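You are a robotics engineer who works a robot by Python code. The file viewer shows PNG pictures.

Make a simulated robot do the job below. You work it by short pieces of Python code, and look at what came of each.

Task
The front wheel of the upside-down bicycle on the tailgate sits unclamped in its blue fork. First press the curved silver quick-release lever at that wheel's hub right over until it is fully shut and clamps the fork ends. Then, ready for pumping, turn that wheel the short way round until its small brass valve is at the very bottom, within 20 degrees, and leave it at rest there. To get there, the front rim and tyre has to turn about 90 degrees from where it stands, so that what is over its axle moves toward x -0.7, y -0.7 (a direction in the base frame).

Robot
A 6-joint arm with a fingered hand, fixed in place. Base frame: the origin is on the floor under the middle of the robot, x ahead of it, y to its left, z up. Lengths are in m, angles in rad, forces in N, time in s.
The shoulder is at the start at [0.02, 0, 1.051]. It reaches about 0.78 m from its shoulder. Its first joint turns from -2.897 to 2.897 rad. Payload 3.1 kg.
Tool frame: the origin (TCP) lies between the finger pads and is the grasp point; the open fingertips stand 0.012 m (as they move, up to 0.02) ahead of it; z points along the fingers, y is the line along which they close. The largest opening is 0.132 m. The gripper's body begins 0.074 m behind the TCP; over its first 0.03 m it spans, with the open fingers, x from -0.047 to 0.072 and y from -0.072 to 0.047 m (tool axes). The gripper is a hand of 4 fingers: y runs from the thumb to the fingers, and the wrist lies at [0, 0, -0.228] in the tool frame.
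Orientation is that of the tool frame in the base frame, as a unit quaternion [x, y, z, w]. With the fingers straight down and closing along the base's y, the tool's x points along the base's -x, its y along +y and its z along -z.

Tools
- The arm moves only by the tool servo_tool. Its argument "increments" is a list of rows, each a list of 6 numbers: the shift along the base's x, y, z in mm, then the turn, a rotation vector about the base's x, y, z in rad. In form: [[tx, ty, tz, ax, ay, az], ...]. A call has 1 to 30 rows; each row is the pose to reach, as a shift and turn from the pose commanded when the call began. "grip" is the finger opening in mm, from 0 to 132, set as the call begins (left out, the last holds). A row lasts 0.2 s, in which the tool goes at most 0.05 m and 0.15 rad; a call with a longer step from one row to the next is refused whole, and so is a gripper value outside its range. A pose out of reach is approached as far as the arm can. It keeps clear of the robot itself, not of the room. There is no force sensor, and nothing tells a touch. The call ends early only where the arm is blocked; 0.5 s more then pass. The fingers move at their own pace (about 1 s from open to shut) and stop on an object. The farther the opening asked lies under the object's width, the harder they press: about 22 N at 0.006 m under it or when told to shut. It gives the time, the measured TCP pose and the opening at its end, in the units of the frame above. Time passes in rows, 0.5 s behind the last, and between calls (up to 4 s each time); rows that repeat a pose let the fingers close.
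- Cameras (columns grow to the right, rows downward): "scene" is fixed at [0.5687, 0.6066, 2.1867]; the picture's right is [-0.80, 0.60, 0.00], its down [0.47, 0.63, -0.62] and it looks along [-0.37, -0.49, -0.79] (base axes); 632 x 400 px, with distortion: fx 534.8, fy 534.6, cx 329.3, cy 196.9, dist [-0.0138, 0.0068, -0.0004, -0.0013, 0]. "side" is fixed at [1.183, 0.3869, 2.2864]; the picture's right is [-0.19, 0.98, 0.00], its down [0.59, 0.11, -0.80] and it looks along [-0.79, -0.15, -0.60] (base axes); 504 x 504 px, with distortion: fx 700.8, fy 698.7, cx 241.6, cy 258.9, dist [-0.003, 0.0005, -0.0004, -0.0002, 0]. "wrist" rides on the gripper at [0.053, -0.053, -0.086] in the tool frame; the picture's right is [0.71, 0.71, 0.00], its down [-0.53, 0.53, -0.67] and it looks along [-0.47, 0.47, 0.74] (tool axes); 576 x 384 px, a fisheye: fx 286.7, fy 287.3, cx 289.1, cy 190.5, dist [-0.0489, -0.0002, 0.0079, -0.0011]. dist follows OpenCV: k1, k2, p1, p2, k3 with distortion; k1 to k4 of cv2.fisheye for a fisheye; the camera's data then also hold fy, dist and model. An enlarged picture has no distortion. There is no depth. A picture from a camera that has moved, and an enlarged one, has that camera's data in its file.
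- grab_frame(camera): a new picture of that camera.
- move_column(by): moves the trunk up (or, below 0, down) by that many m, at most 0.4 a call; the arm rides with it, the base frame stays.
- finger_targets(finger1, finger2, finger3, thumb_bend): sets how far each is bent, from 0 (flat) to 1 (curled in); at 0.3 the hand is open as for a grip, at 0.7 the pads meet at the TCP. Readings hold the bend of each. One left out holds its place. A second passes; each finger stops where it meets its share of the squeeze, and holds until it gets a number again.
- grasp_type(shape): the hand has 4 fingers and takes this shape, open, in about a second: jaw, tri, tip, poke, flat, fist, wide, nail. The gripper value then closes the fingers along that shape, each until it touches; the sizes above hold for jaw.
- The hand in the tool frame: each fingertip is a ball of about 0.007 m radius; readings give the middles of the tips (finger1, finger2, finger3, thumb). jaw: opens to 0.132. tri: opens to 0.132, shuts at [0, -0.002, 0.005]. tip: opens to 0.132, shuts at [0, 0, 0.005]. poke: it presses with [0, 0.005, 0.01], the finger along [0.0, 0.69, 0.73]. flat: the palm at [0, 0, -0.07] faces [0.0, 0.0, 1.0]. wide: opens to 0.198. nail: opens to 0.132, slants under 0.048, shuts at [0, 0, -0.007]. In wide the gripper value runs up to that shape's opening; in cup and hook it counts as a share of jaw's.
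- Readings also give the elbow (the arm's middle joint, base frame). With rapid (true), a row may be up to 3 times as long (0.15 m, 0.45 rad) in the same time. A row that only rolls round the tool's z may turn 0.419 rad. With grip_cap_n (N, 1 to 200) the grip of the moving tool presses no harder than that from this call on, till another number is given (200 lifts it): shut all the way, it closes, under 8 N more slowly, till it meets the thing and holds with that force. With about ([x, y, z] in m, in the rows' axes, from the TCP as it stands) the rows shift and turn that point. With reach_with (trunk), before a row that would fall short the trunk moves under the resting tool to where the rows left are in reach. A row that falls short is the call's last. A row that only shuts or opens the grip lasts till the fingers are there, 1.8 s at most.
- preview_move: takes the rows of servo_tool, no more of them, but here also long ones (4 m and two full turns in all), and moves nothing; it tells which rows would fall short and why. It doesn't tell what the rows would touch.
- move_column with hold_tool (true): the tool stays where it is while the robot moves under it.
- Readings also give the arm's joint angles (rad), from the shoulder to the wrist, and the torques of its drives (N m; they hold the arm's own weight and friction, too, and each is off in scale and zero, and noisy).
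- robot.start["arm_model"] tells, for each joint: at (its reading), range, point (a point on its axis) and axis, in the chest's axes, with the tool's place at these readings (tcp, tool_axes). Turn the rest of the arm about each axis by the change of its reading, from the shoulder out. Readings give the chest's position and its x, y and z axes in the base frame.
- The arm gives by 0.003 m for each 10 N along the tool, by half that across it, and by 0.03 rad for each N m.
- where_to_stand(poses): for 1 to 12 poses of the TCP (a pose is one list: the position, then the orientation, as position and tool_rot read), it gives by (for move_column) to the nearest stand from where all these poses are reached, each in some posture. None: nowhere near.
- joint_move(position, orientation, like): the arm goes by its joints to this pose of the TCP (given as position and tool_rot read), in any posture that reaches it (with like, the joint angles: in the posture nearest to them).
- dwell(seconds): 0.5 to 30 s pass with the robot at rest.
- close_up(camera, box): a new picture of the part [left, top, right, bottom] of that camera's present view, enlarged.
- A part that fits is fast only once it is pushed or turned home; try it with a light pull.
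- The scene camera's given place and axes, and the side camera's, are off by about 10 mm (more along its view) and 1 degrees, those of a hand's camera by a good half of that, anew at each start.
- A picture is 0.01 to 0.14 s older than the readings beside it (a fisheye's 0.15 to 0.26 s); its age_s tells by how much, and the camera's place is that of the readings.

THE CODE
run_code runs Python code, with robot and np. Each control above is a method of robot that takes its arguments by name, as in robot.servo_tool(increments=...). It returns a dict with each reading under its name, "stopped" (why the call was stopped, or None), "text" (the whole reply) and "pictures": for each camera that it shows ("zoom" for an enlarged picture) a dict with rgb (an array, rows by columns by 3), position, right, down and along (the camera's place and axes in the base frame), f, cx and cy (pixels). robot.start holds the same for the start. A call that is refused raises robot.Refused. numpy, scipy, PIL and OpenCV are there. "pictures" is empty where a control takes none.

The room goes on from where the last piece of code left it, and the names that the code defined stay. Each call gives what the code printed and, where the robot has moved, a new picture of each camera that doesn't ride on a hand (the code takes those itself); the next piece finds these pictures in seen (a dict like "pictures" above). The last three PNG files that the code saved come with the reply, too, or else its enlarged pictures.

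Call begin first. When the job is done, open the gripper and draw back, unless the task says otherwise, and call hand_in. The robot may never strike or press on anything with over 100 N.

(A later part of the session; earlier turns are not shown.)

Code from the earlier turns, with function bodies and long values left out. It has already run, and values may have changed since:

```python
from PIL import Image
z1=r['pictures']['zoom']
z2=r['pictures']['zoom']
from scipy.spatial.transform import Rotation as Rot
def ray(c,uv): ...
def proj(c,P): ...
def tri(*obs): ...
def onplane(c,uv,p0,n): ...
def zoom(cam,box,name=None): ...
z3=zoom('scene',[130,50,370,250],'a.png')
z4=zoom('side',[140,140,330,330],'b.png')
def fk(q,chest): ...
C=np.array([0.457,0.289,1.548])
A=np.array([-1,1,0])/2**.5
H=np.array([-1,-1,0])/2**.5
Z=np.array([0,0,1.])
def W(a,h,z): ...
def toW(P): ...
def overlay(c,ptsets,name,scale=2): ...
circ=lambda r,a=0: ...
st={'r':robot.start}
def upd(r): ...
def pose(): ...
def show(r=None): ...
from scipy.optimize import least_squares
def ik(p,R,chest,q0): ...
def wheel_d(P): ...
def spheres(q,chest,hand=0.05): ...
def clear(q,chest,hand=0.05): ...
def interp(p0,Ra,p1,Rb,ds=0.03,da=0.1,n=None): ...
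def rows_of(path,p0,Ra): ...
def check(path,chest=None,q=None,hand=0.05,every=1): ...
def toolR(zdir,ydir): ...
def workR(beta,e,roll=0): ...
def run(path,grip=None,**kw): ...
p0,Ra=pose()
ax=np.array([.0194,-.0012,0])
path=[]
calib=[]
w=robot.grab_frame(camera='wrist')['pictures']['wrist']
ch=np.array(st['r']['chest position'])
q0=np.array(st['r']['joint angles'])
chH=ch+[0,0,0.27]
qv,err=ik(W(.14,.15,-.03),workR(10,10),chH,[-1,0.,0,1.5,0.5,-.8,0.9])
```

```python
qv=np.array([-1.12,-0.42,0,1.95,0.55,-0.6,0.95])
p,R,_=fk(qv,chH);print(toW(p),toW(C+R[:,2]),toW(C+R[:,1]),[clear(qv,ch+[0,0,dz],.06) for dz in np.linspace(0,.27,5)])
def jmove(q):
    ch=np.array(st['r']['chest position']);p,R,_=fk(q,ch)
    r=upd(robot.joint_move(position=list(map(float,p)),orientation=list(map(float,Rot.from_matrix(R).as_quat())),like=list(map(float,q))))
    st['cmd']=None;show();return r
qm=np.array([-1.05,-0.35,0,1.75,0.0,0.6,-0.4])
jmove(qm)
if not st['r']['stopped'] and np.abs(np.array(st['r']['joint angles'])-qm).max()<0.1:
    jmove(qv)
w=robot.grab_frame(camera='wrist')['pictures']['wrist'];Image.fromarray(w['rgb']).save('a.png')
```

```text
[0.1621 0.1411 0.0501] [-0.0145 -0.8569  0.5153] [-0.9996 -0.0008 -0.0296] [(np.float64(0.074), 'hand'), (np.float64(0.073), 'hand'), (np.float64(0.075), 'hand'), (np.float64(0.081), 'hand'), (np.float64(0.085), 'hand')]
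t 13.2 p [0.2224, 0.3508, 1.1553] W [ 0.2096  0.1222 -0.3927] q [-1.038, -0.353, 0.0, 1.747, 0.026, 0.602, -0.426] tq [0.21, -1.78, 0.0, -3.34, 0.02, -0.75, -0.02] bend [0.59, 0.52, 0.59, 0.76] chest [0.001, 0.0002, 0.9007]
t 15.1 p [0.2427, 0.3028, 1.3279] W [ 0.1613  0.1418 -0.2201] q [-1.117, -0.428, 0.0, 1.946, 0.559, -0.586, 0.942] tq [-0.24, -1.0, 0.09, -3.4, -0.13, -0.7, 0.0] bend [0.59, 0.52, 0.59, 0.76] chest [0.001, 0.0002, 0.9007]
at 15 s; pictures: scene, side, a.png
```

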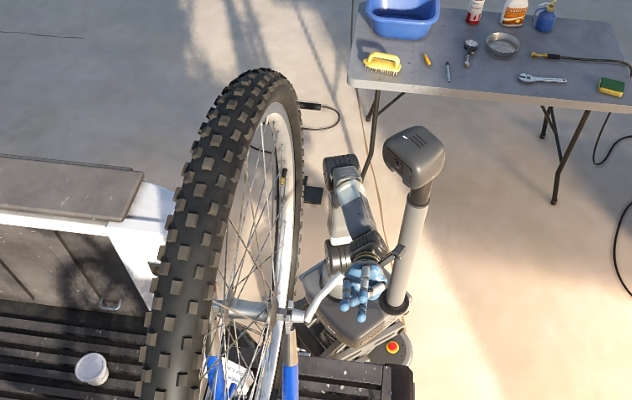

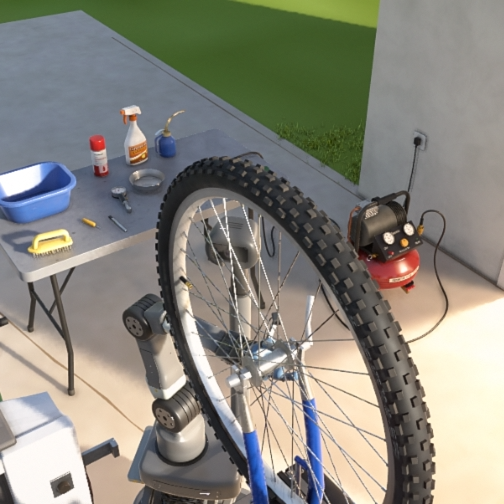

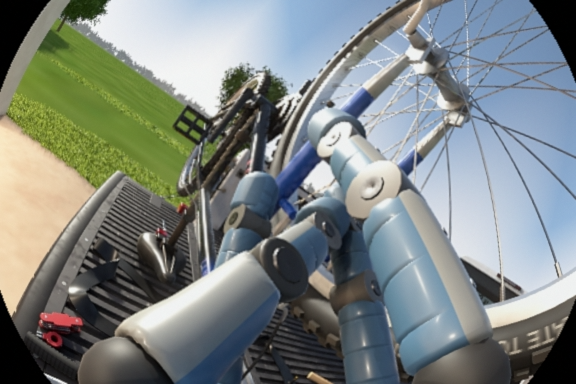

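```python
def wpic(name=None):
    w=robot.grab_frame(camera='wrist')['pictures']['wrist']
    if name: Image.fromarray(w['rgb']).save(name)
    return w
def wzoom(P,half=60,name=None,cam='wrist'):
    w=robot.grab_frame(camera=cam)['pictures'][cam];hh,ww=w['rgb'].shape[:2]
    u,v=proj(w,P)[0];hx=half*ww/hh
    u=np.clip(u,hx,ww-hx);v=np.clip(v,half,hh-half)
    return zoom(cam,[int(u-hx),int(v-half),int(u+hx),int(v+half)],name)
upd(robot.grasp_type(shape='jaw'))
upd(robot.move_column(by=0.13));show()
robot.dwell(seconds=0.5)
v1=wzoom(W(.08,.01,.01),60,'a.png')
upd(robot.move_column(by=0.13));show()
robot.dwell(seconds=0.5)
w2=wpic('c.png')
v2=wzoom(W(.08,.01,.01),60,'b.png')
print({a:b for a,b in v2.items() if a!='rgb'})
```

```text
t 18.1 p [0.2418, 0.3035, 1.4579] W [ 0.1624  0.1419 -0.0901] q [-1.115, -0.426, 0.0, 1.95, 0.548, -0.595, 0.951] tq [0.27, -0.83, 0.0, -3.4, -0.13, -0.54, -0.01] bend [0.3, 0.3, 0.3, 0.3] chest [0.0007, 0.0003, 1.0298]
t 20.8 p [0.243, 0.3051, 1.5865] W [0.1627 0.1399 0.0385] q [-1.117, -0.421, 0.0, 1.939, 0.555, -0.59, 0.942] tq [0.2, -0.94, 0.01, -3.41, -0.12, -0.55, -0.01] bend [0.3, 0.3, 0.3, 0.3] chest [-0.0005, 0.0021, 1.1582]
{'position': array([0.1344, 0.2693, 1.59  ]), 'right': array([ 0.2522, -0.771 ,  0.5848]), 'down': array([ 0.1414, -0.5684, -0.8104]), 'along': array([ 0.9573,  0.2871, -0.0343]), 'f': 850.2, 'cx': 316.0, 'cy': 207.3, 'age_s': 0.175}
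at 21 s; pictures: scene, side, a.png, c.png, b.png
```

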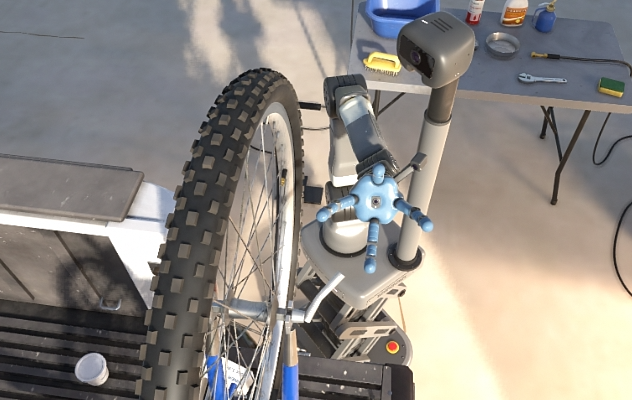

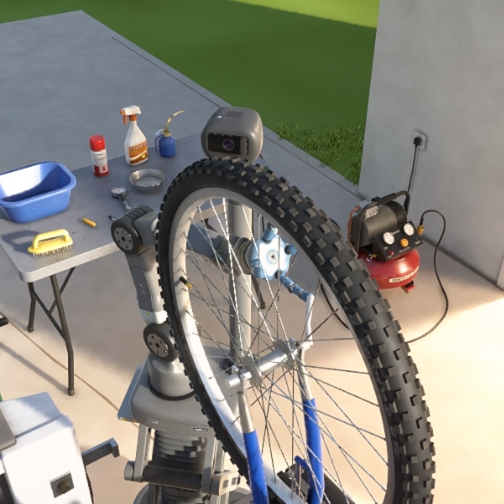

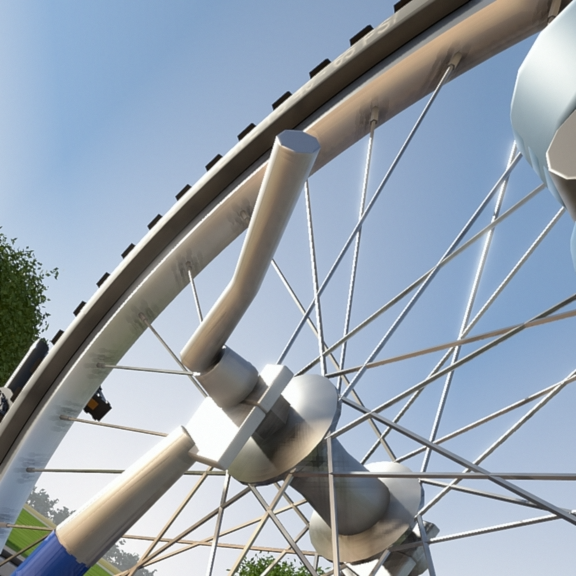

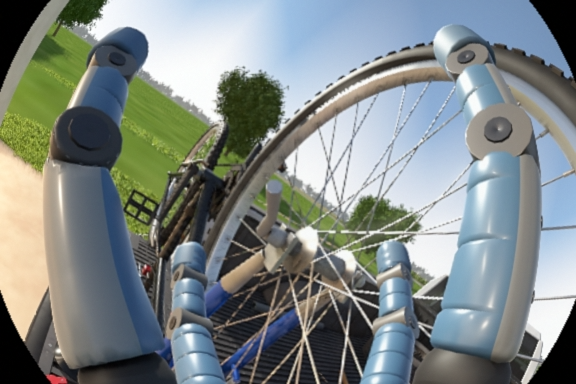

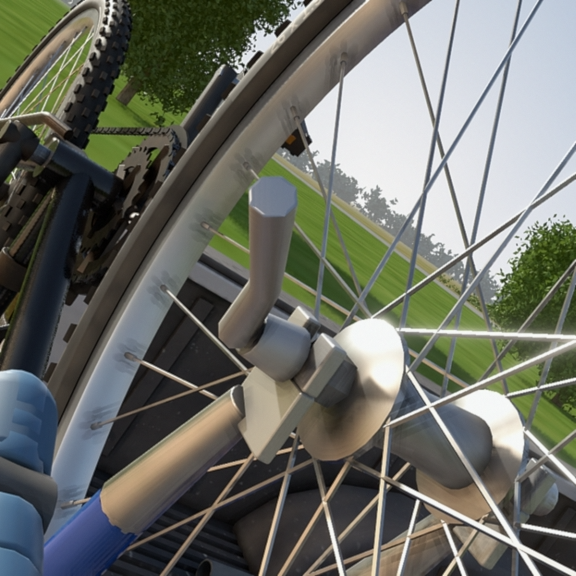

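```python
for n,a,b in [('tip',(297,142),(273,197)),('bend',(247,283),(259,298)),('base',(196,358),(235,335)),('flange',(285,428),(352,390)),('blue',(72,552),(118,512))]:
    P,e=tri((v1,a),(v2,b));print(n,P,toW(P),e)
p,R=pose();ft=np.array(st['r']['fingertips'])@R.T+p
cs=zoom('scene',[290,155,480,330]);cd=zoom('side',[220,200,345,325])
print(proj(cs,ft),proj(cd,ft),proj(w2,ft))
overlay(cs,[ft],'a.png');overlay(cd,[ft],'b.png');overlay(w2,[ft],'c.png')
cal1=(ft,cs,cd,w2)
```

```text
tip [0.3172 0.335  1.5795] [0.1314 0.0664 0.0315] [0.001 0.001]
bend [0.3481 0.3327 1.5541] [0.1078 0.0461 0.0061] [0.0011 0.0011]
base [0.3783 0.3408 1.5358] [ 0.0923  0.0191 -0.0122] [0.0011 0.0011]
flange [0.4084 0.3061 1.5396] [ 0.0465  0.0223 -0.0084] [0.0005 0.0005]
blue [0.4132 0.3466 1.4546] [ 0.0717 -0.0098 -0.0934] [0.0001 0.0001]
[[325.007   29.8989]
 [197.1969 132.3567]
 [305.2125 248.5385]
 [433.0773 154.7567]] [[283.4422  75.3433]
 [192.3917 305.8439]
 [385.6214 403.1223]
 [468.6046 182.2004]] [[429.32    65.1544]
 [376.7873 248.9131]
 [194.4619 248.2895]
 [140.8944  69.6508]]
at 21 s; pictures: a.png, b.png, c.png
```

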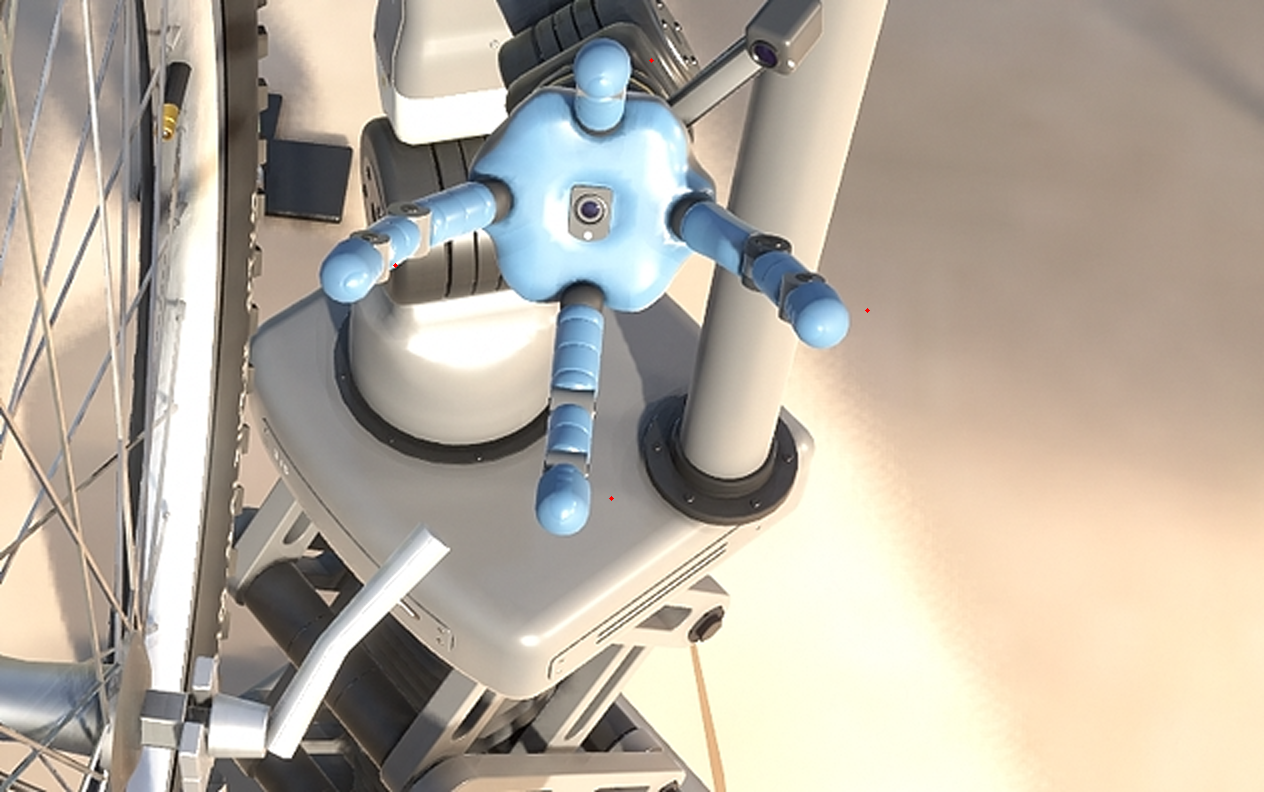

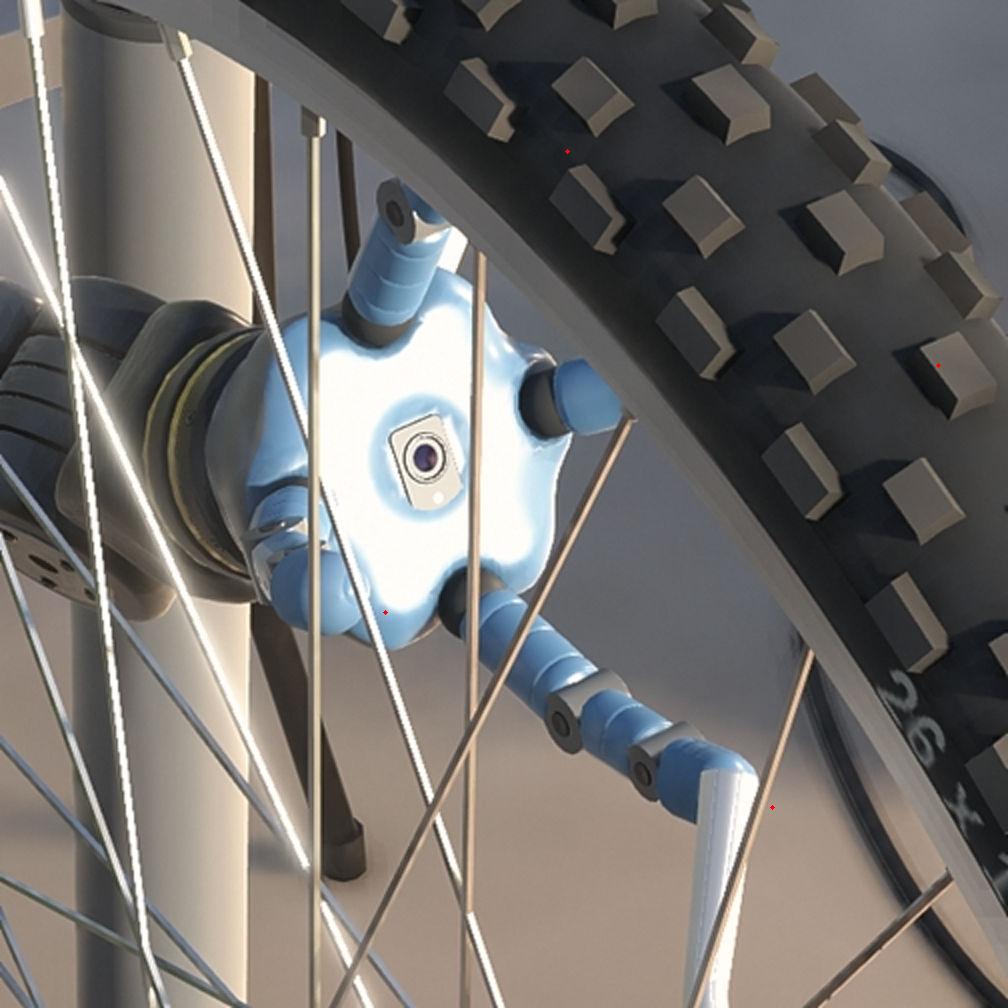

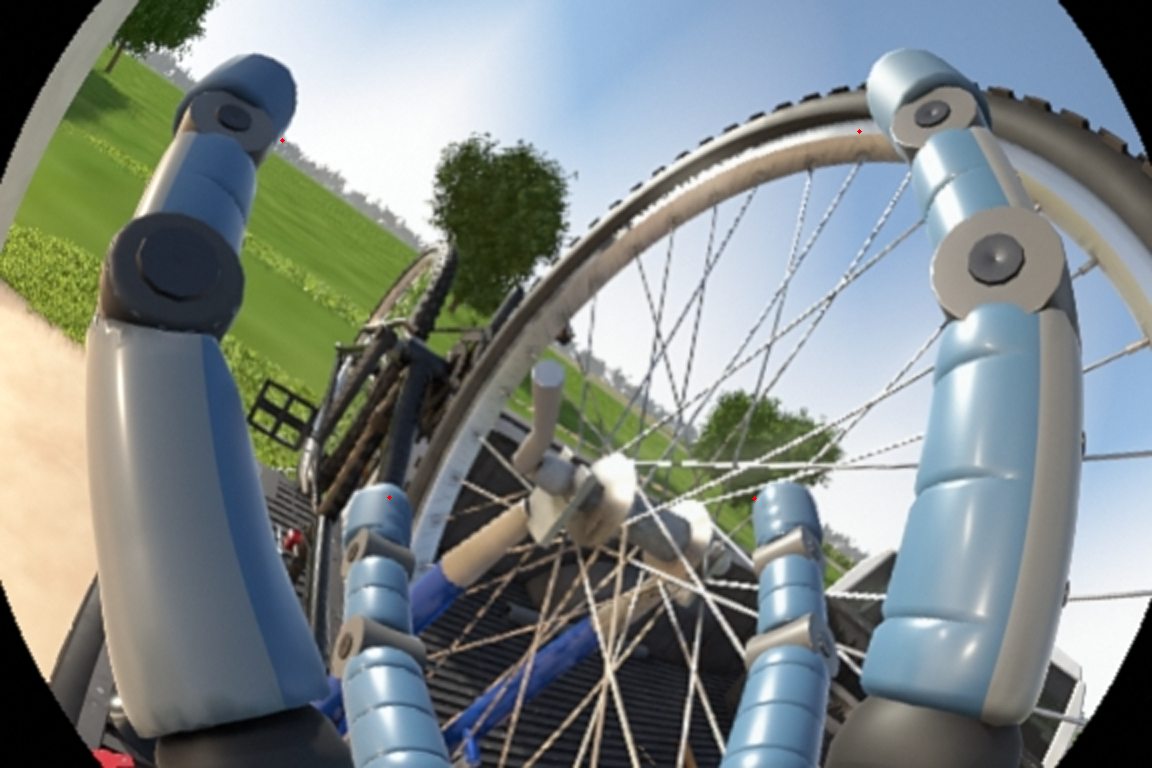

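```python
def goto(P,Rt,ds=0.02,da=0.1,chk=False,**kw):
    p0,Ra=st.get('cmd') or pose()
    path=interp(p0,Ra,np.array(P),Rt,ds,da)
    if chk: check(path,every=100)
    return run(path,**kw)
p2,R2=pose()
LP=np.array([.35,.337,1.555])
views={}
def snap(k):
    upd(robot.dwell(seconds=0.5))
    p,R=pose();ft=np.array(st['r']['fingertips'])@R.T+p
    z=wzoom(LP,55)
    views[k]=dict(p=p,R=R,ft=ft,w=z,s=wzoom(p,60,cam='scene'),d=wzoom(p,60,cam='side'))
    return views[k]
Rz=lambda d:Rot.from_euler('z',d,degrees=True).as_matrix()
print(toW(p2+R2@Rz(90)@[.053,-.053,-.086]),toW(p2+R2@Rz(-90)@[.053,-.053,-.086]))
goto(p2-0.03*Z,R2@Rz(80),chk=True);show();snap('A')
goto(p2-0.09*Z-0.01*H,R2@Rz(-90),chk=True);show();snap('B')
Image.fromarray(np.hstack([views['A']['w']['rgb'],views['B']['w']['rgb']])).save('a.png')
Image.fromarray(np.hstack([views['A']['s']['rgb'],views['B']['s']['rgb']])).save('b.png')
Image.fromarray(np.hstack([views['A']['d']['rgb'],views['B']['d']['rgb']])).save('c.png')
for k in 'AB': print(k,proj(views[k]['s'],views[k]['ft']),proj(views[k]['d'],views[k]['ft']),views[k]['s']['rgb'].shape)
```

```text
[0.1098 0.241  0.038 ] [ 0.2182  0.1862 -0.0498]
0 [0.243 0.305 1.584] [-1.11 -0.42  0.    1.95  0.53 -0.6   1.07] 0.0 (np.float64(0.09), 'wrist')
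13 [0.243 0.305 1.556] [-1.11 -0.43  0.    2.07  0.47 -0.69  2.44] 0.0 (np.float64(0.065), 'cam')
t 24.7 p [0.2428, 0.3038, 1.5589] W [0.1619 0.141  0.0109] q [-1.117, -0.438, 0.0, 2.056, 0.485, -0.675, 2.428] tq [0.31, -0.75, -0.1, -3.31, -0.26, -0.6, 0.03] bend [0.3, 0.3, 0.3, 0.3] chest [-0.0006, 0.0019, 1.1581]
0 [0.243 0.305 1.554] [-1.11 -0.43  0.    2.07  0.46 -0.69  2.35] 0.0 (np.float64(0.07), 'cam')
29 [0.25  0.312 1.496] [-1.09 -0.38  0.    2.25  0.36 -0.9  -0.37] 0.0 (np.float64(0.09), 'wrist')
t 31.6 p [0.2507, 0.3105, 1.4982] W [ 0.1611  0.1307 -0.0498] q [-1.101, -0.389, 0.0, 2.243, 0.377, -0.885, -0.391] tq [-0.27, -1.19, -0.03, -3.4, -0.13, -0.82, 0.0] bend [0.3, 0.3, 0.3, 0.3] chest [-0.0005, 0.002, 1.1581]
A [[152.7516 161.2358]
 [275.571  345.7921]
 [479.5174 245.1937]
 [359.5763  52.0629]] [[103.8673 290.2802]
 [285.0142 428.187 ]
 [403.3246 218.2922]
 [231.6993  78.1006]] (396, 632, 3)
B [[479.2739 221.8672]
 [330.1648  58.1795]
 [160.4638 189.5345]
 [305.6057 341.3947]] [[398.8625 189.7189]
 [209.7237  92.2038]
 [119.9581 324.981 ]
 [312.3728 414.0935]] (396, 632, 3)
at 32 s; pictures: scene, side, a.png, b.png, c.png
```

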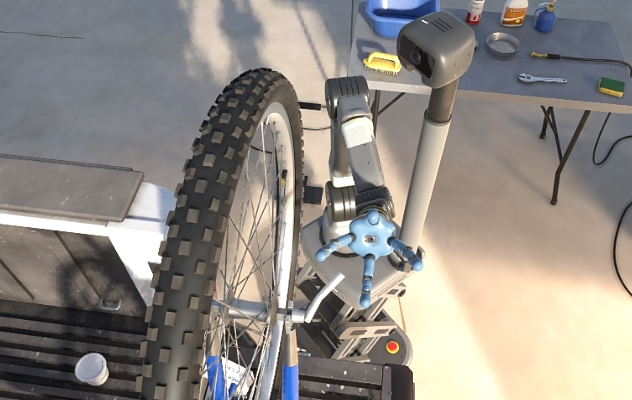

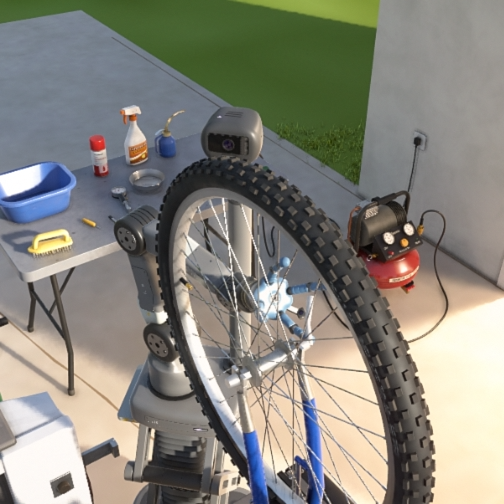

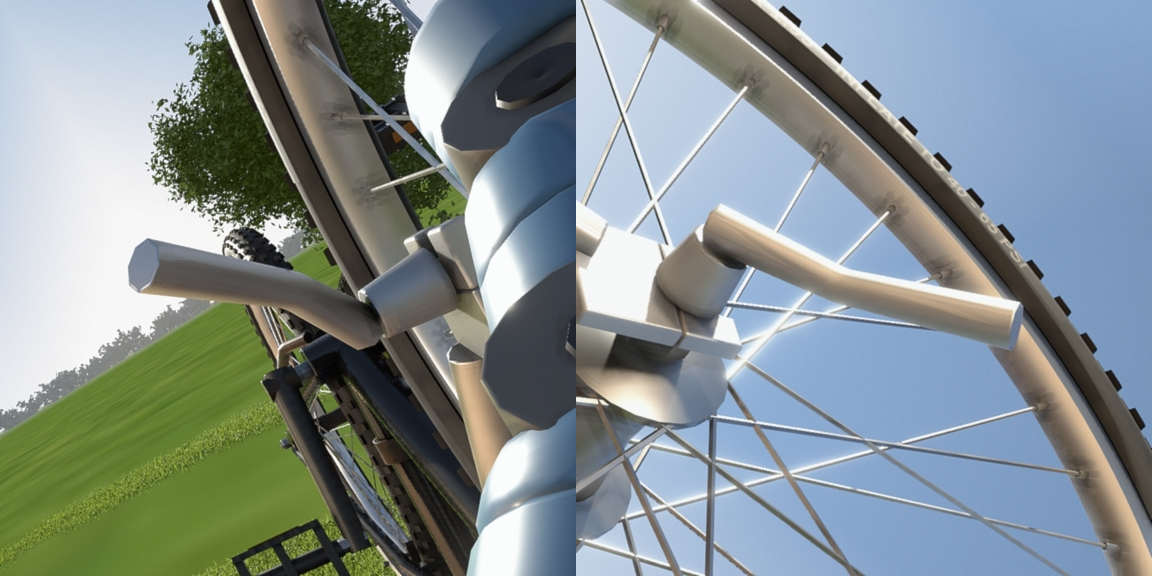

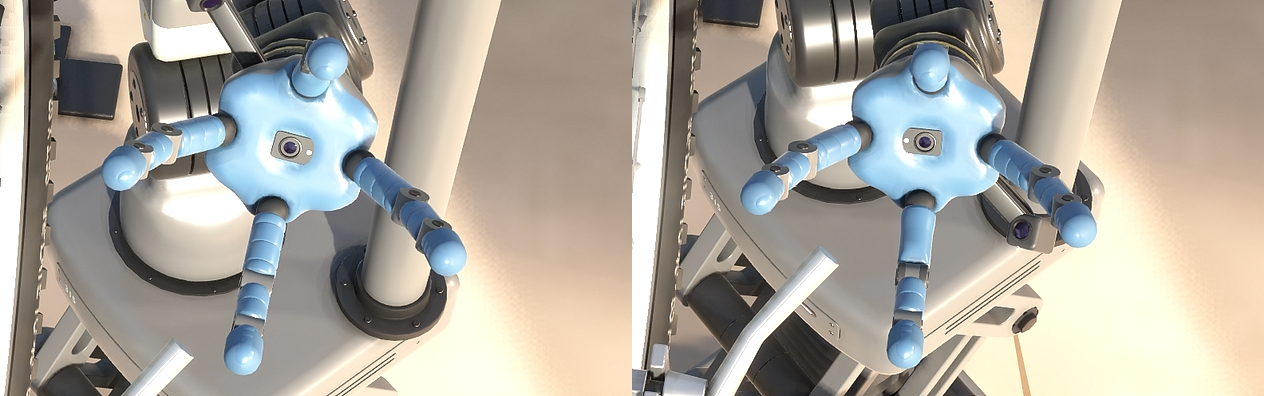

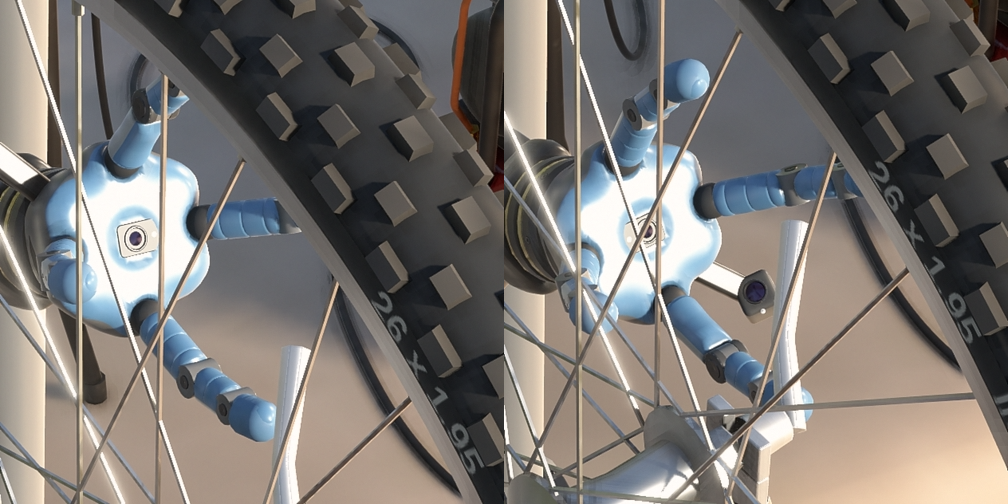

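```python
def corr(c,x,Rt=None):
    dR=Rot.from_rotvec(x[3:]).as_matrix();dt=x[:3]
    if Rt is not None: dR=Rt@dR@Rt.T;dt=Rt@dt
    o=dict(c);o['position']=np.array(c['position'])+dt
    for k in ('right','down','along'): o[k]=dR@np.array(c[k])
    return o
VA,VB=views['A'],views['B']
known=[] # cam,kind,R,P,uv,sigma
def addk(c,kind,ft,d,Rt=None,s=1.5):
    for i,uv in d.items(): known.append((c,kind,Rt,ft[i],np.array(uv,float),s))
addk(cal1[1],0,cal1[0],{0:(301,33),1:(173,137),2:(281,253.5),3:(411,160)})
addk(cal1[2],1,cal1[0],{1:(162.5,296.5),2:(357,392)},s=3)
addk(VA['s'],0,VA['ft'],{0:(123,171),1:(244,355),2:(448,255),3:(328,59)},s=2)
addk(VB['s'],0,VB['ft'],{0:(447,228),1:(298,65),2:(127,196),3:(273,351)},s=2)
addk(VA['d'],1,VA['ft'],{0:(72,282),1:(255,419)},s=3)
addk(VB['d'],1,VB['ft'],{1:(184,80),2:(90,313),3:(289,404)},s=3)
addk(w2,2,cal1[0],{0:(456,46),1:(393,256),2:(189,256),3:(126,49)},R2,s=4)
feat={'tip':[(z1,0,None,(503,72)),(z2,1,None,(390,62)),(v1,2,R2,(297,142)),(v2,2,R2,(273,197)),(VA['w'],2,VA['R'],(144,266)),(VB['w'],2,VB['R'],(440,326))],
'bend':[(z1,0,None,(437,143)),(z2,1,None,(380,162)),(v1,2,R2,(247,283)),(v2,2,R2,(259,298)),(VA['w'],2,VA['R'],(288,289)),(VB['w'],2,VB['R'],(262,285))],
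'base':[(z1,0,None,(398,217)),(z2,1,None,(385,248)),(v1,2,R2,(196,358)),(v2,2,R2,(235,335)),(VA['w'],2,VA['R'],(370,330)),(VB['w'],2,VB['R'],(138,225))],
'flange':[(z1,0,None,(297,194)),(z2,1,None,(288,288)),(v1,2,R2,(285,428)),(v2,2,R2,(352,390))],
'flange2':[(z1,0,None,(160,175)),(z2,1,None,(163,354)),(v1,2,R2,(367,512)),(v2,2,R2,(470,455))],
'blue':[(z1,0,None,(348,350)),(z2,1,None,(380,462)),(v1,2,R2,(72,552)),(v2,2,R2,(118,512))],
'vtip':[(z3,0,None,(380,262)),(z4,1,None,(133,386))],
'vbase':[(z3,0,None,(385,235)),(z4,1,None,(110,362))]}
names=list(feat)
palm=[(cal1[1],0,p2,R2,(295,104)),(cal1[2],1,p2,R2,(212.5,228.5)),(VA['s'],0,VA['p'],VA['R'],(290,148)),(VB['s'],0,VB['p'],VB['R'],(293,142)),(VA['d'],1,VA['p'],VA['R'],(135,238)),(VB['d'],1,VB['p'],VB['R'],(143,230))]
def res(x,v=False):
    X=x[:18].reshape(3,6);r=[]
    for c,k,Rt,P,uv,s in known: r+=list((proj(corr(c,X[k],Rt),P)[0]-uv)/s)
    for c,k,p,R,uv in palm: r+=list((proj(corr(c,X[k]),p+R@x[18:21])[0]-uv)/1.5)
    for i,n in enumerate(names):
        P=x[21+3*i:24+3*i]
        for c,k,Rt,uv in feat[n]:
            e=proj(corr(c,X[k],Rt),P)[0]-uv;r+=list(e/(2.5 if n=='tip' else 5))
            if v: print(n,k,np.round(e,1))
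    sg=np.array([[.012]*3+[.017]*3]*2+[[.007]*3+[.01]*3])
    r+=list((X/sg).ravel())
    return np.array(r)
x0=np.r_[np.zeros(18),0,0,-.07,np.concatenate([tri(*[(c,uv) for c,k,Rt,uv in feat[n]])[0] for n in names])]
s=least_squares(res,x0,x_scale=0.01);XC=s.x[:18].reshape(3,6);print(XC,s.x[18:21],s.cost,len(s.fun));res(s.x,True)
print(np.round(s.fun[:2*len(known)+12],1))
FP={n:s.x[21+3*i:24+3*i] for i,n in enumerate(names)}
for n in names: print(n,FP[n],toW(FP[n]))
```

```text
[[-0.0045 -0.002  -0.0025  0.0058  0.0102 -0.0108]
 [-0.0067  0.0046 -0.0052 -0.0028 -0.0035 -0.0093]
 [-0.0095  0.0061  0.0117  0.0005  0.0126  0.008 ]] [ 0.0004  0.0011 -0.0696] 25.455512604988993 144
tip 0 [0.2 0.2]
tip 1 [-2.   0.9]
tip 2 [ 1.6 -0.2]
tip 2 [-2.5  1.2]
tip 2 [ 0.8 -2.1]
tip 2 [ 1.6 -2.1]
bend 0 [-0.9  2.2]
bend 1 [-4.6  4.1]
bend 2 [-1.5  2.2]
bend 2 [ 1.2 -5.9]
bend 2 [3.4 4.8]
bend 2 [6.4 1.4]
base 0 [-3.  -2.1]
base 1 [-1.   4.5]
base 2 [-1.3  3.4]
base 2 [-2.   0.7]
base 2 [-4.2 -1. ]
base 2 [2.4 1.8]
flange 0 [-4. -3.]
flange 1 [ 0.1 -1.7]
flange 2 [-3.1 -0.2]
flange 2 [-1.3  0.1]
flange2 0 [-2.7  0.4]
flange2 1 [-0.7 -3. ]
flange2 2 [-2.2 -1. ]
flange2 2 [-0.8  1.5]
blue 0 [-2.1 -2.1]
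blue 1 [ 1.9 -0.1]
blue 2 [-2.5 -0.3]
blue 2 [1.2 0.6]
vtip 0 [-0.  -0.1]
vtip 1 [0.1 0.1]
vbase 0 [-0.  -0.3]
vbase 1 [0.2 0.2]
[ 1.   1.   0.9  0.4  1.4  0.4 -0.  -0.2  0.4 -0.3  0.8 -0.1 -1.7 -1.1
 -0.3 -0.5 -0.2 -1.2 -0.5 -0.   0.3  0.6 -0.1  0.2  0.3  0.8  0.4 -0.7
  0.8 -0.7  1.1 -0.7 -1.   0.1  0.8  0.8 -0.7 -0.3 -0.5  0.3 -0.5 -0.2
  0.1  0.4 -0.6  1.1 -0.2  0.6  0.1 -0.1 -0.5 -0.1  0.4  0.2  0.   0.1
 -0.5  0.2]
tip [0.33   0.3407 1.5785] [0.1264 0.0533 0.0305]
bend [0.3661 0.3408 1.5547] [0.1009 0.0276 0.0067]
base [0.3941 0.3483 1.5349] [ 0.0864  0.0025 -0.0131]
flange [0.4234 0.314  1.5387] [ 0.0414  0.006  -0.0093]
flange2 [0.466  0.272  1.5386] [-0.0184  0.0057 -0.0094]
blue [0.4297 0.3557 1.4541] [ 0.0665 -0.0279 -0.0939]
vtip [0.2829 0.1337 1.5325] [ 0.0133  0.2329 -0.0155]
vbase [0.264  0.1138 1.5346] [ 0.0125  0.2603 -0.0134]
at 32 s; pictures: none, as the robot has not moved
```

```python
C=(FP['flange']+FP['flange2'])/2
for n in names: print(n,toW(FP[n]))
def cc(c,cam,Rt=None): return corr(c,XC[{'scene':0,'side':1,'wrist':2}[cam]],(pose()[1] if Rt is None else Rt) if cam=='wrist' else None)
al=np.radians(40.3);U=H*np.cos(al)+Z*np.sin(al);WV=H*np.sin(al)-Z*np.cos(al)
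PV=W(.0773,0,0)
def L(u,a,w=0): return C+u*U+a*A+w*WV
def toL(P): d=np.array(P)-C;return np.stack([d@U,d@A,d@WV],-1)
for n in names[:6]: print(n,toL(FP[n]))
def arc(phi,rho,w=0): return PV+rho*(np.cos(np.radians(phi))*U+np.sin(np.radians(phi))*A)+w*WV
TIP=np.array([0.0002,0.001,0.0045])
def leverpts(rot):
    Rr=Rot.from_rotvec(np.cross(U,A)*np.radians(rot)).as_matrix()
    return np.array([PV+Rr@(FP[n]-PV) for n in ('base','bend','tip')])
Rp=workR(25,49,-180)
upd(robot.grasp_type(shape='poke'))
q=np.array(st['r']['joint angles']);ch=np.array(st['r']['chest position'])
p0,Ra=st['cmd']
Pst=arc(12,.06,.05)-Rp@TIP
path=interp(p0,Ra,Pst,Rp,.02,.1)
q=check(path,every=4,hand=.045)
pa=[(arc(f,.058,-.002)-Rp@TIP,Rp) for f in range(12,180,15)]
check(pa,q=q,hand=.04)
print(robot.preview_move(increments=rows_of(path[-1:]+pa,p0,Ra))['text'])
print([toL(p+R@[.053,-.053,-.086]) for p,R in (pa[0],pa[-1])])
```

```text
tip [0.1148 0.0474 0.0399]
bend [0.0894 0.0218 0.016 ]
base [ 0.0749 -0.0033 -0.0037]
flange [0.0299 0.0002 0.0001]
flange2 [-0.0299 -0.0002 -0.0001]
blue [ 0.0549 -0.0337 -0.0846]
vtip [ 0.0017  0.2271 -0.0061]
vbase [ 0.001   0.2545 -0.0041]
tip [0.0619 0.1148 0.0003]
bend [0.027  0.0894 0.0018]
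base [-0.0049  0.0749  0.0007]
flange [0.0002 0.0299 0.0001]
flange2 [-0.0002 -0.0299 -0.0001]
blue [-0.0804  0.0549  0.0427]
0 [0.255 0.311 1.499] [-1.11 -0.37  0.    2.23  0.42 -0.91 -0.51] 0.0 (np.float64(0.08), 'wrist')
4 [0.273 0.309 1.509] [-1.16 -0.29  0.    2.14  0.61 -1.   -1.03] 0.0 (np.float64(0.083), 'hand')
8 [0.292 0.306 1.518] [-1.17 -0.19  0.    2.04  0.69 -1.14 -1.43] 0.0 (np.float64(0.072), 'hand')
12 [0.31  0.303 1.528] [-1.14 -0.07  0.    1.95  0.68 -1.28 -1.77] 0.0 (np.float64(0.059), 'hand')
15 [0.324 0.3   1.535] [-1.09  0.02  0.    1.87  0.64 -1.37 -2.  ] 0.0 (np.float64(0.039), 'cam')
0 [0.349 0.325 1.574] [-1.06  0.12  0.    1.61  0.65 -1.22 -2.08] 0.0 (np.float64(0.033), 'cam')
1 [0.342 0.338 1.57 ] [-1.1   0.15  0.    1.58  0.66 -1.25 -2.1 ] 0.0 (np.float64(0.047), 'cam')
2 [0.337 0.351 1.565] [-1.12  0.19  0.    1.55  0.67 -1.27 -2.12] 0.0 (np.float64(0.055), 'hand')
3 [0.337 0.364 1.557] [-1.14  0.24  0.    1.52  0.68 -1.29 -2.13] 0.0 (np.float64(0.059), 'hand')
4 [0.339 0.376 1.548] [-1.15  0.29  0.    1.49  0.68 -1.3  -2.12] 0.0 (np.float64(0.062), 'hand')
5 [0.345 0.386 1.539] [-1.14  0.33  0.    1.45  0.67 -1.31 -2.11] 0.0 (np.float64(0.061), 'hand')
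6 [0.354 0.394 1.529] [-1.13  0.38  0.    1.42  0.67 -1.32 -2.09] 0.0 (np.float64(0.056), 'cam')
7 [0.366 0.398 1.52 ] [-1.11  0.41  0.    1.4   0.66 -1.32 -2.06] 0.0 (np.float64(0.048), 'cam')
8 [0.379 0.399 1.512] [-1.08  0.44  0.    1.39  0.64 -1.31 -2.03] 0.0 (np.float64(0.038), 'cam')
9 [0.392 0.396 1.505] [-1.05  0.46  0.    1.38  0.62 -1.31 -2.  ] 0.0 (np.float64(0.026), 'cam')
10 [0.405 0.39  1.501] [-1.02  0.47  0.    1.38  0.61 -1.3  -1.97] 0.0 (np.float64(0.012), 'hand')
11 [0.417 0.38  1.499] [-0.98  0.47  0.    1.39  0.59 -1.28 -1.93] 0.0 (np.float64(-0.003), 'hand')
every row is in reach
fingertips at the last pose, as now bent (base frame): [[0.408, 0.386, 1.471], [0.392, 0.39, 1.49], [0.39, 0.367, 1.495], [0.418, 0.382, 1.505]]
[array([0.0052, 0.0787, 0.1035]), array([-0.1094,  0.0696,  0.1035])]
at 34 s; pictures: scene, side
```

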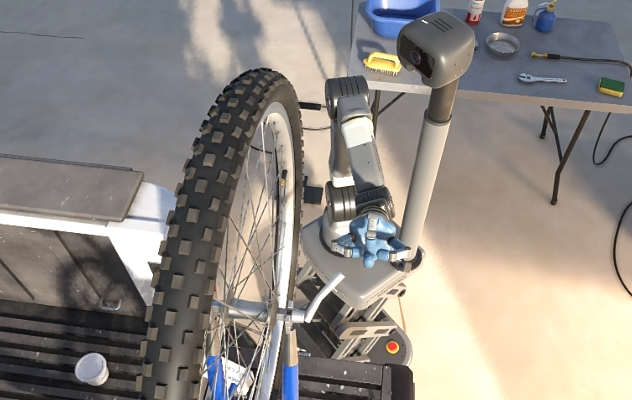

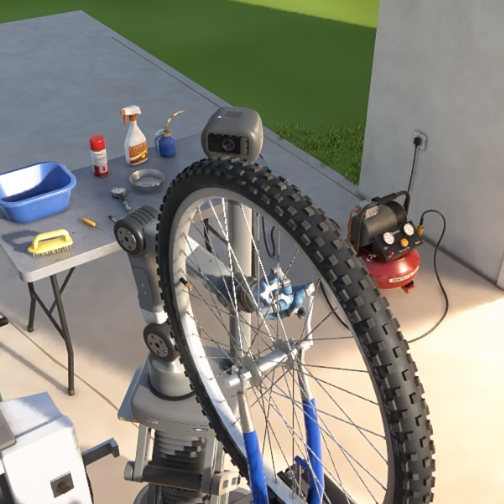

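```python
run(path);show()
def look(P=None,extra=[],hs=45,hd=50,hw=80,mark=True):
    P=L(0,.1) if P is None else P
    p,R=pose();ft=np.array(st['r']['fingertips'])@R.T+p
    out={}
    for cam,hf,nm in (('scene',hs,'a.png'),('side',hd,'b.png'),('wrist',hw,'c.png')):
        z=cc(wzoom(P,hf,cam=cam),cam);out[cam]=z
        overlay(z,([ft]+extra) if mark else [],nm,scale=1.5)
    print('tips L',toL(ft))
    return out
upd(robot.dwell(seconds=.5))
o=look(extra=[leverpts(0)])
```

```text
t 37.5 p [0.3229, 0.3006, 1.5369] W [ 0.0915  0.0808 -0.0017] q [-1.096, 0.01, 0.0, 1.871, 0.641, -1.367, -2.012] tq [-0.09, -4.36, -0.07, -3.04, -0.39, -0.45, 0.05] bend [0.76, 0.77, 0.77, 0.91] chest [-0.0003, 0.0024, 1.1581]
tips L [[0.0406 0.1031 0.0781]
 [0.0611 0.1205 0.0703]
 [0.0799 0.1031 0.0781]
 [0.0614 0.0895 0.0488]]
at 38 s; pictures: scene, side, a.png, b.png, c.png
```

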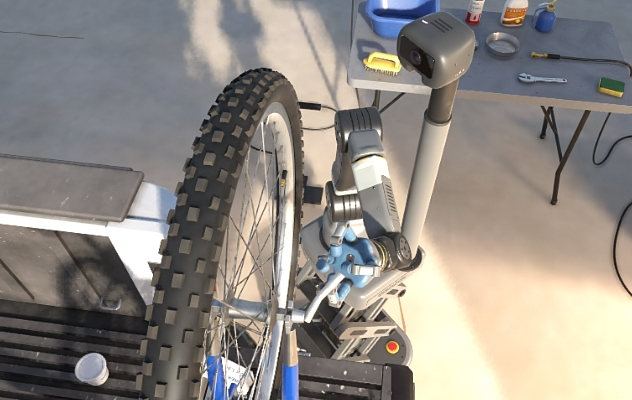

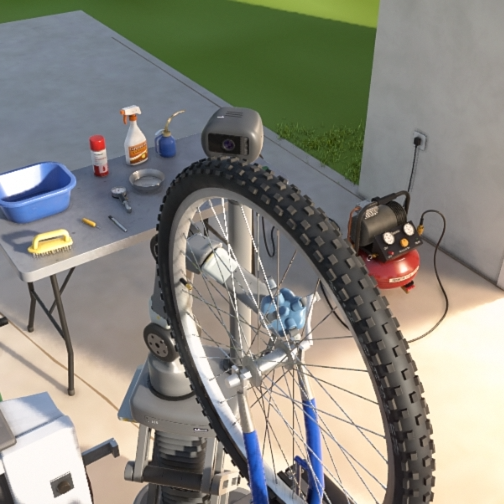

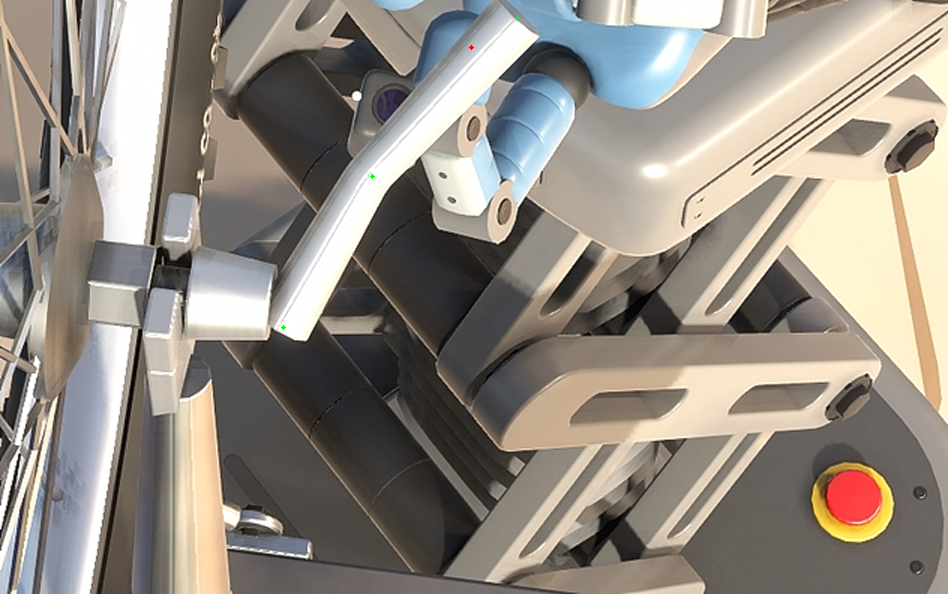

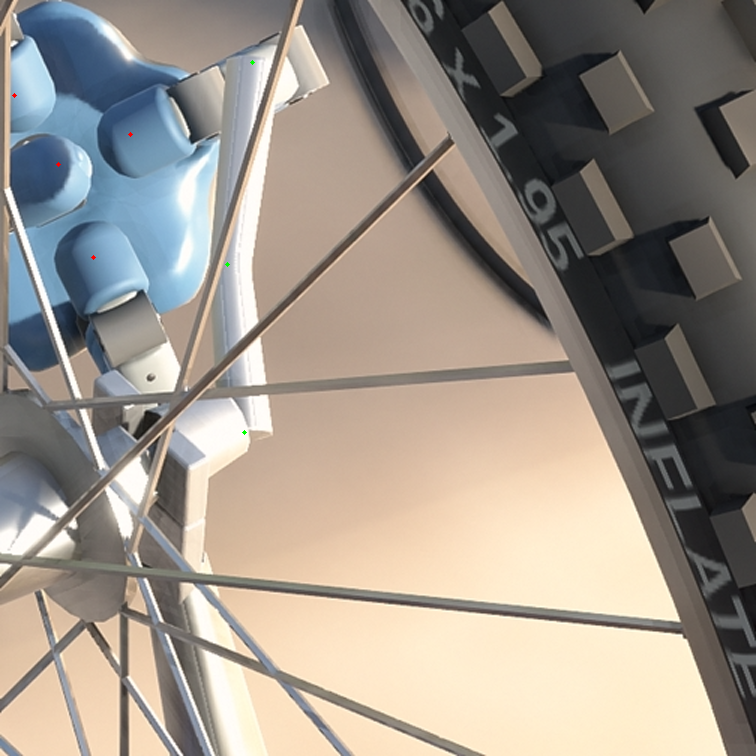

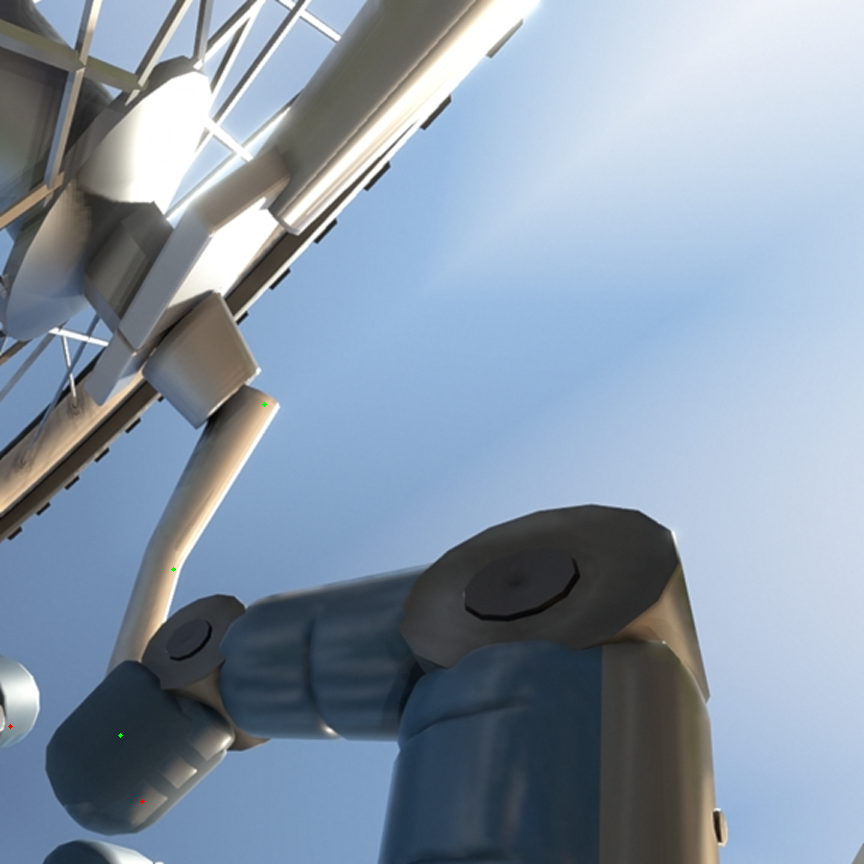

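```python
upd(robot.finger_targets(finger2=0.35));print(st['r']['fingertips'],st['r']['bend'])
TIP=np.array(st['r']['fingertips'][3])
goto(arc(11,.06,-.002)-Rp@TIP,Rp,ds=.008);show()
upd(robot.dwell(seconds=.5))
o=look(L(.02,.1),extra=[leverpts(0)],hs=55,hd=55)
```

```text
[[0.0201, -0.0001, -0.0269], [0.0001, 0.0271, -0.0131], [-0.0192, -0.0002, -0.0273], [-0.001, 0.0, 0.0052]] [0.76, 0.64, 0.77, 0.91]
t 41.1 p [0.3471, 0.3234, 1.5758] W [0.0905 0.0475 0.0372] q [-1.066, 0.113, 0.0, 1.606, 0.656, -1.218, -2.089] tq [-0.2, -5.36, -0.05, -2.9, -0.44, -0.44, 0.05] bend [0.76, 0.45, 0.77, 0.91] chest [-0.0002, 0.0025, 1.1581]
tips L [[ 0.0407  0.1019  0.0272]
 [ 0.0599  0.1407 -0.0262]
 [ 0.08    0.102   0.0272]
 [ 0.0614  0.0884 -0.0021]]
at 42 s; pictures: scene, side, a.png, b.png, c.png
```

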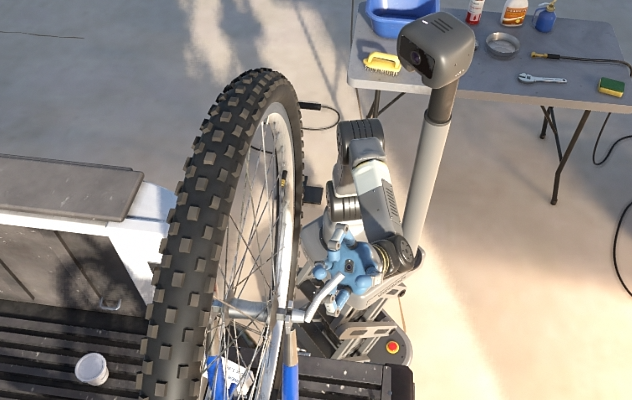

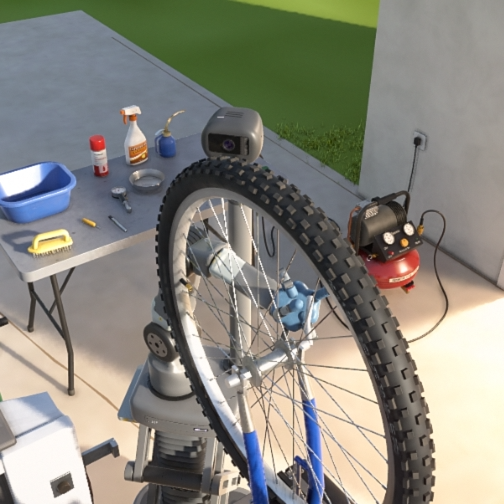

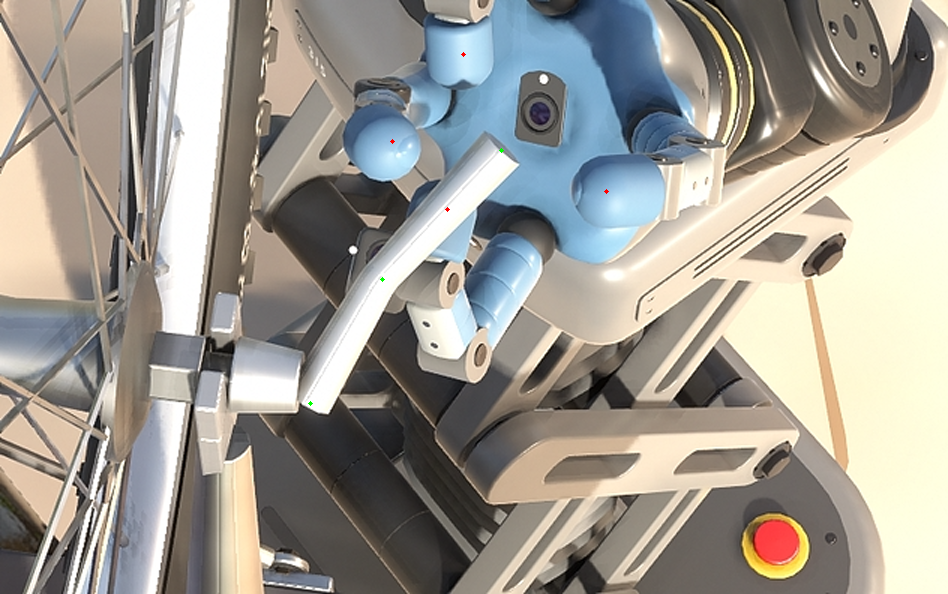

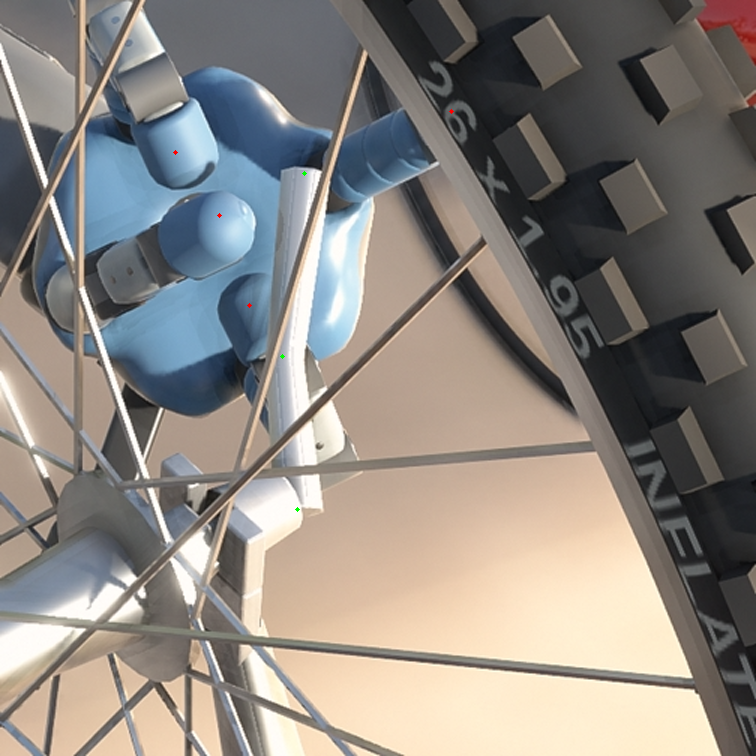

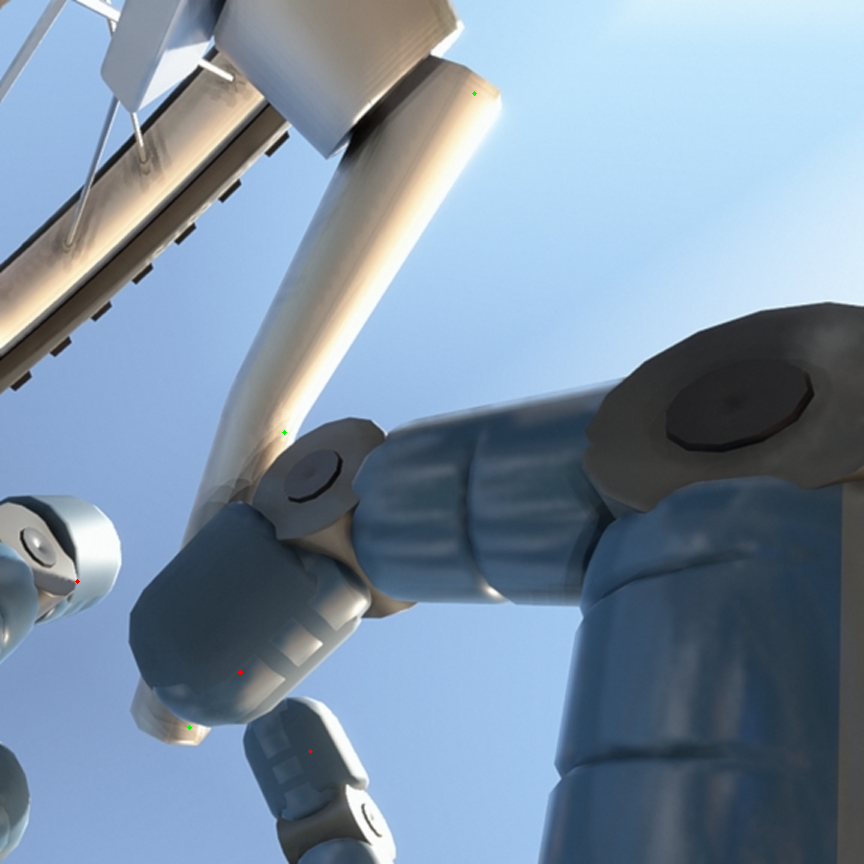

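```python
def sweep(f0,f1,rho=.058,w=-.002,R=None,step=3):
    R=Rp if R is None else R
    n=int(np.ceil(abs(f1-f0)/step))
    return run([(arc(f,rho,w)-R@TIP,R) for f in np.linspace(f0,f1,n+1)[1:]])
sweep(11,47);show()
upd(robot.dwell(seconds=.5));show()
o=look(L(.02,.11),extra=[leverpts(0),leverpts(30)],hs=55,hd=55)
```

```text
t 44.4 p [0.3357, 0.3564, 1.5634] W [0.1219 0.0323 0.0248] q [-1.136, 0.202, 0.0, 1.536, 0.682, -1.276, -2.135] tq [-0.25, -5.18, 0.01, -3.16, -0.38, -0.27, -0.03] bend [0.76, 0.35, 0.77, 0.91] chest [-0.0002, 0.0025, 1.1581]
t 44.9 p [0.3356, 0.3564, 1.5633] W [0.122  0.0323 0.0247] q [-1.136, 0.202, 0.0, 1.536, 0.681, -1.276, -2.135] tq [0.06, -5.7, -0.02, -3.03, -0.42, -0.29, 0.02] bend [0.76, 0.35, 0.77, 0.91] chest [-0.0002, 0.0025, 1.1581]
tips L [[ 0.0208  0.1333  0.0267]
 [ 0.0407  0.178  -0.0295]
 [ 0.0601  0.1333  0.0267]
 [ 0.0405  0.1194 -0.0038]]
at 45 s; pictures: scene, side, a.png, b.png, c.png
```

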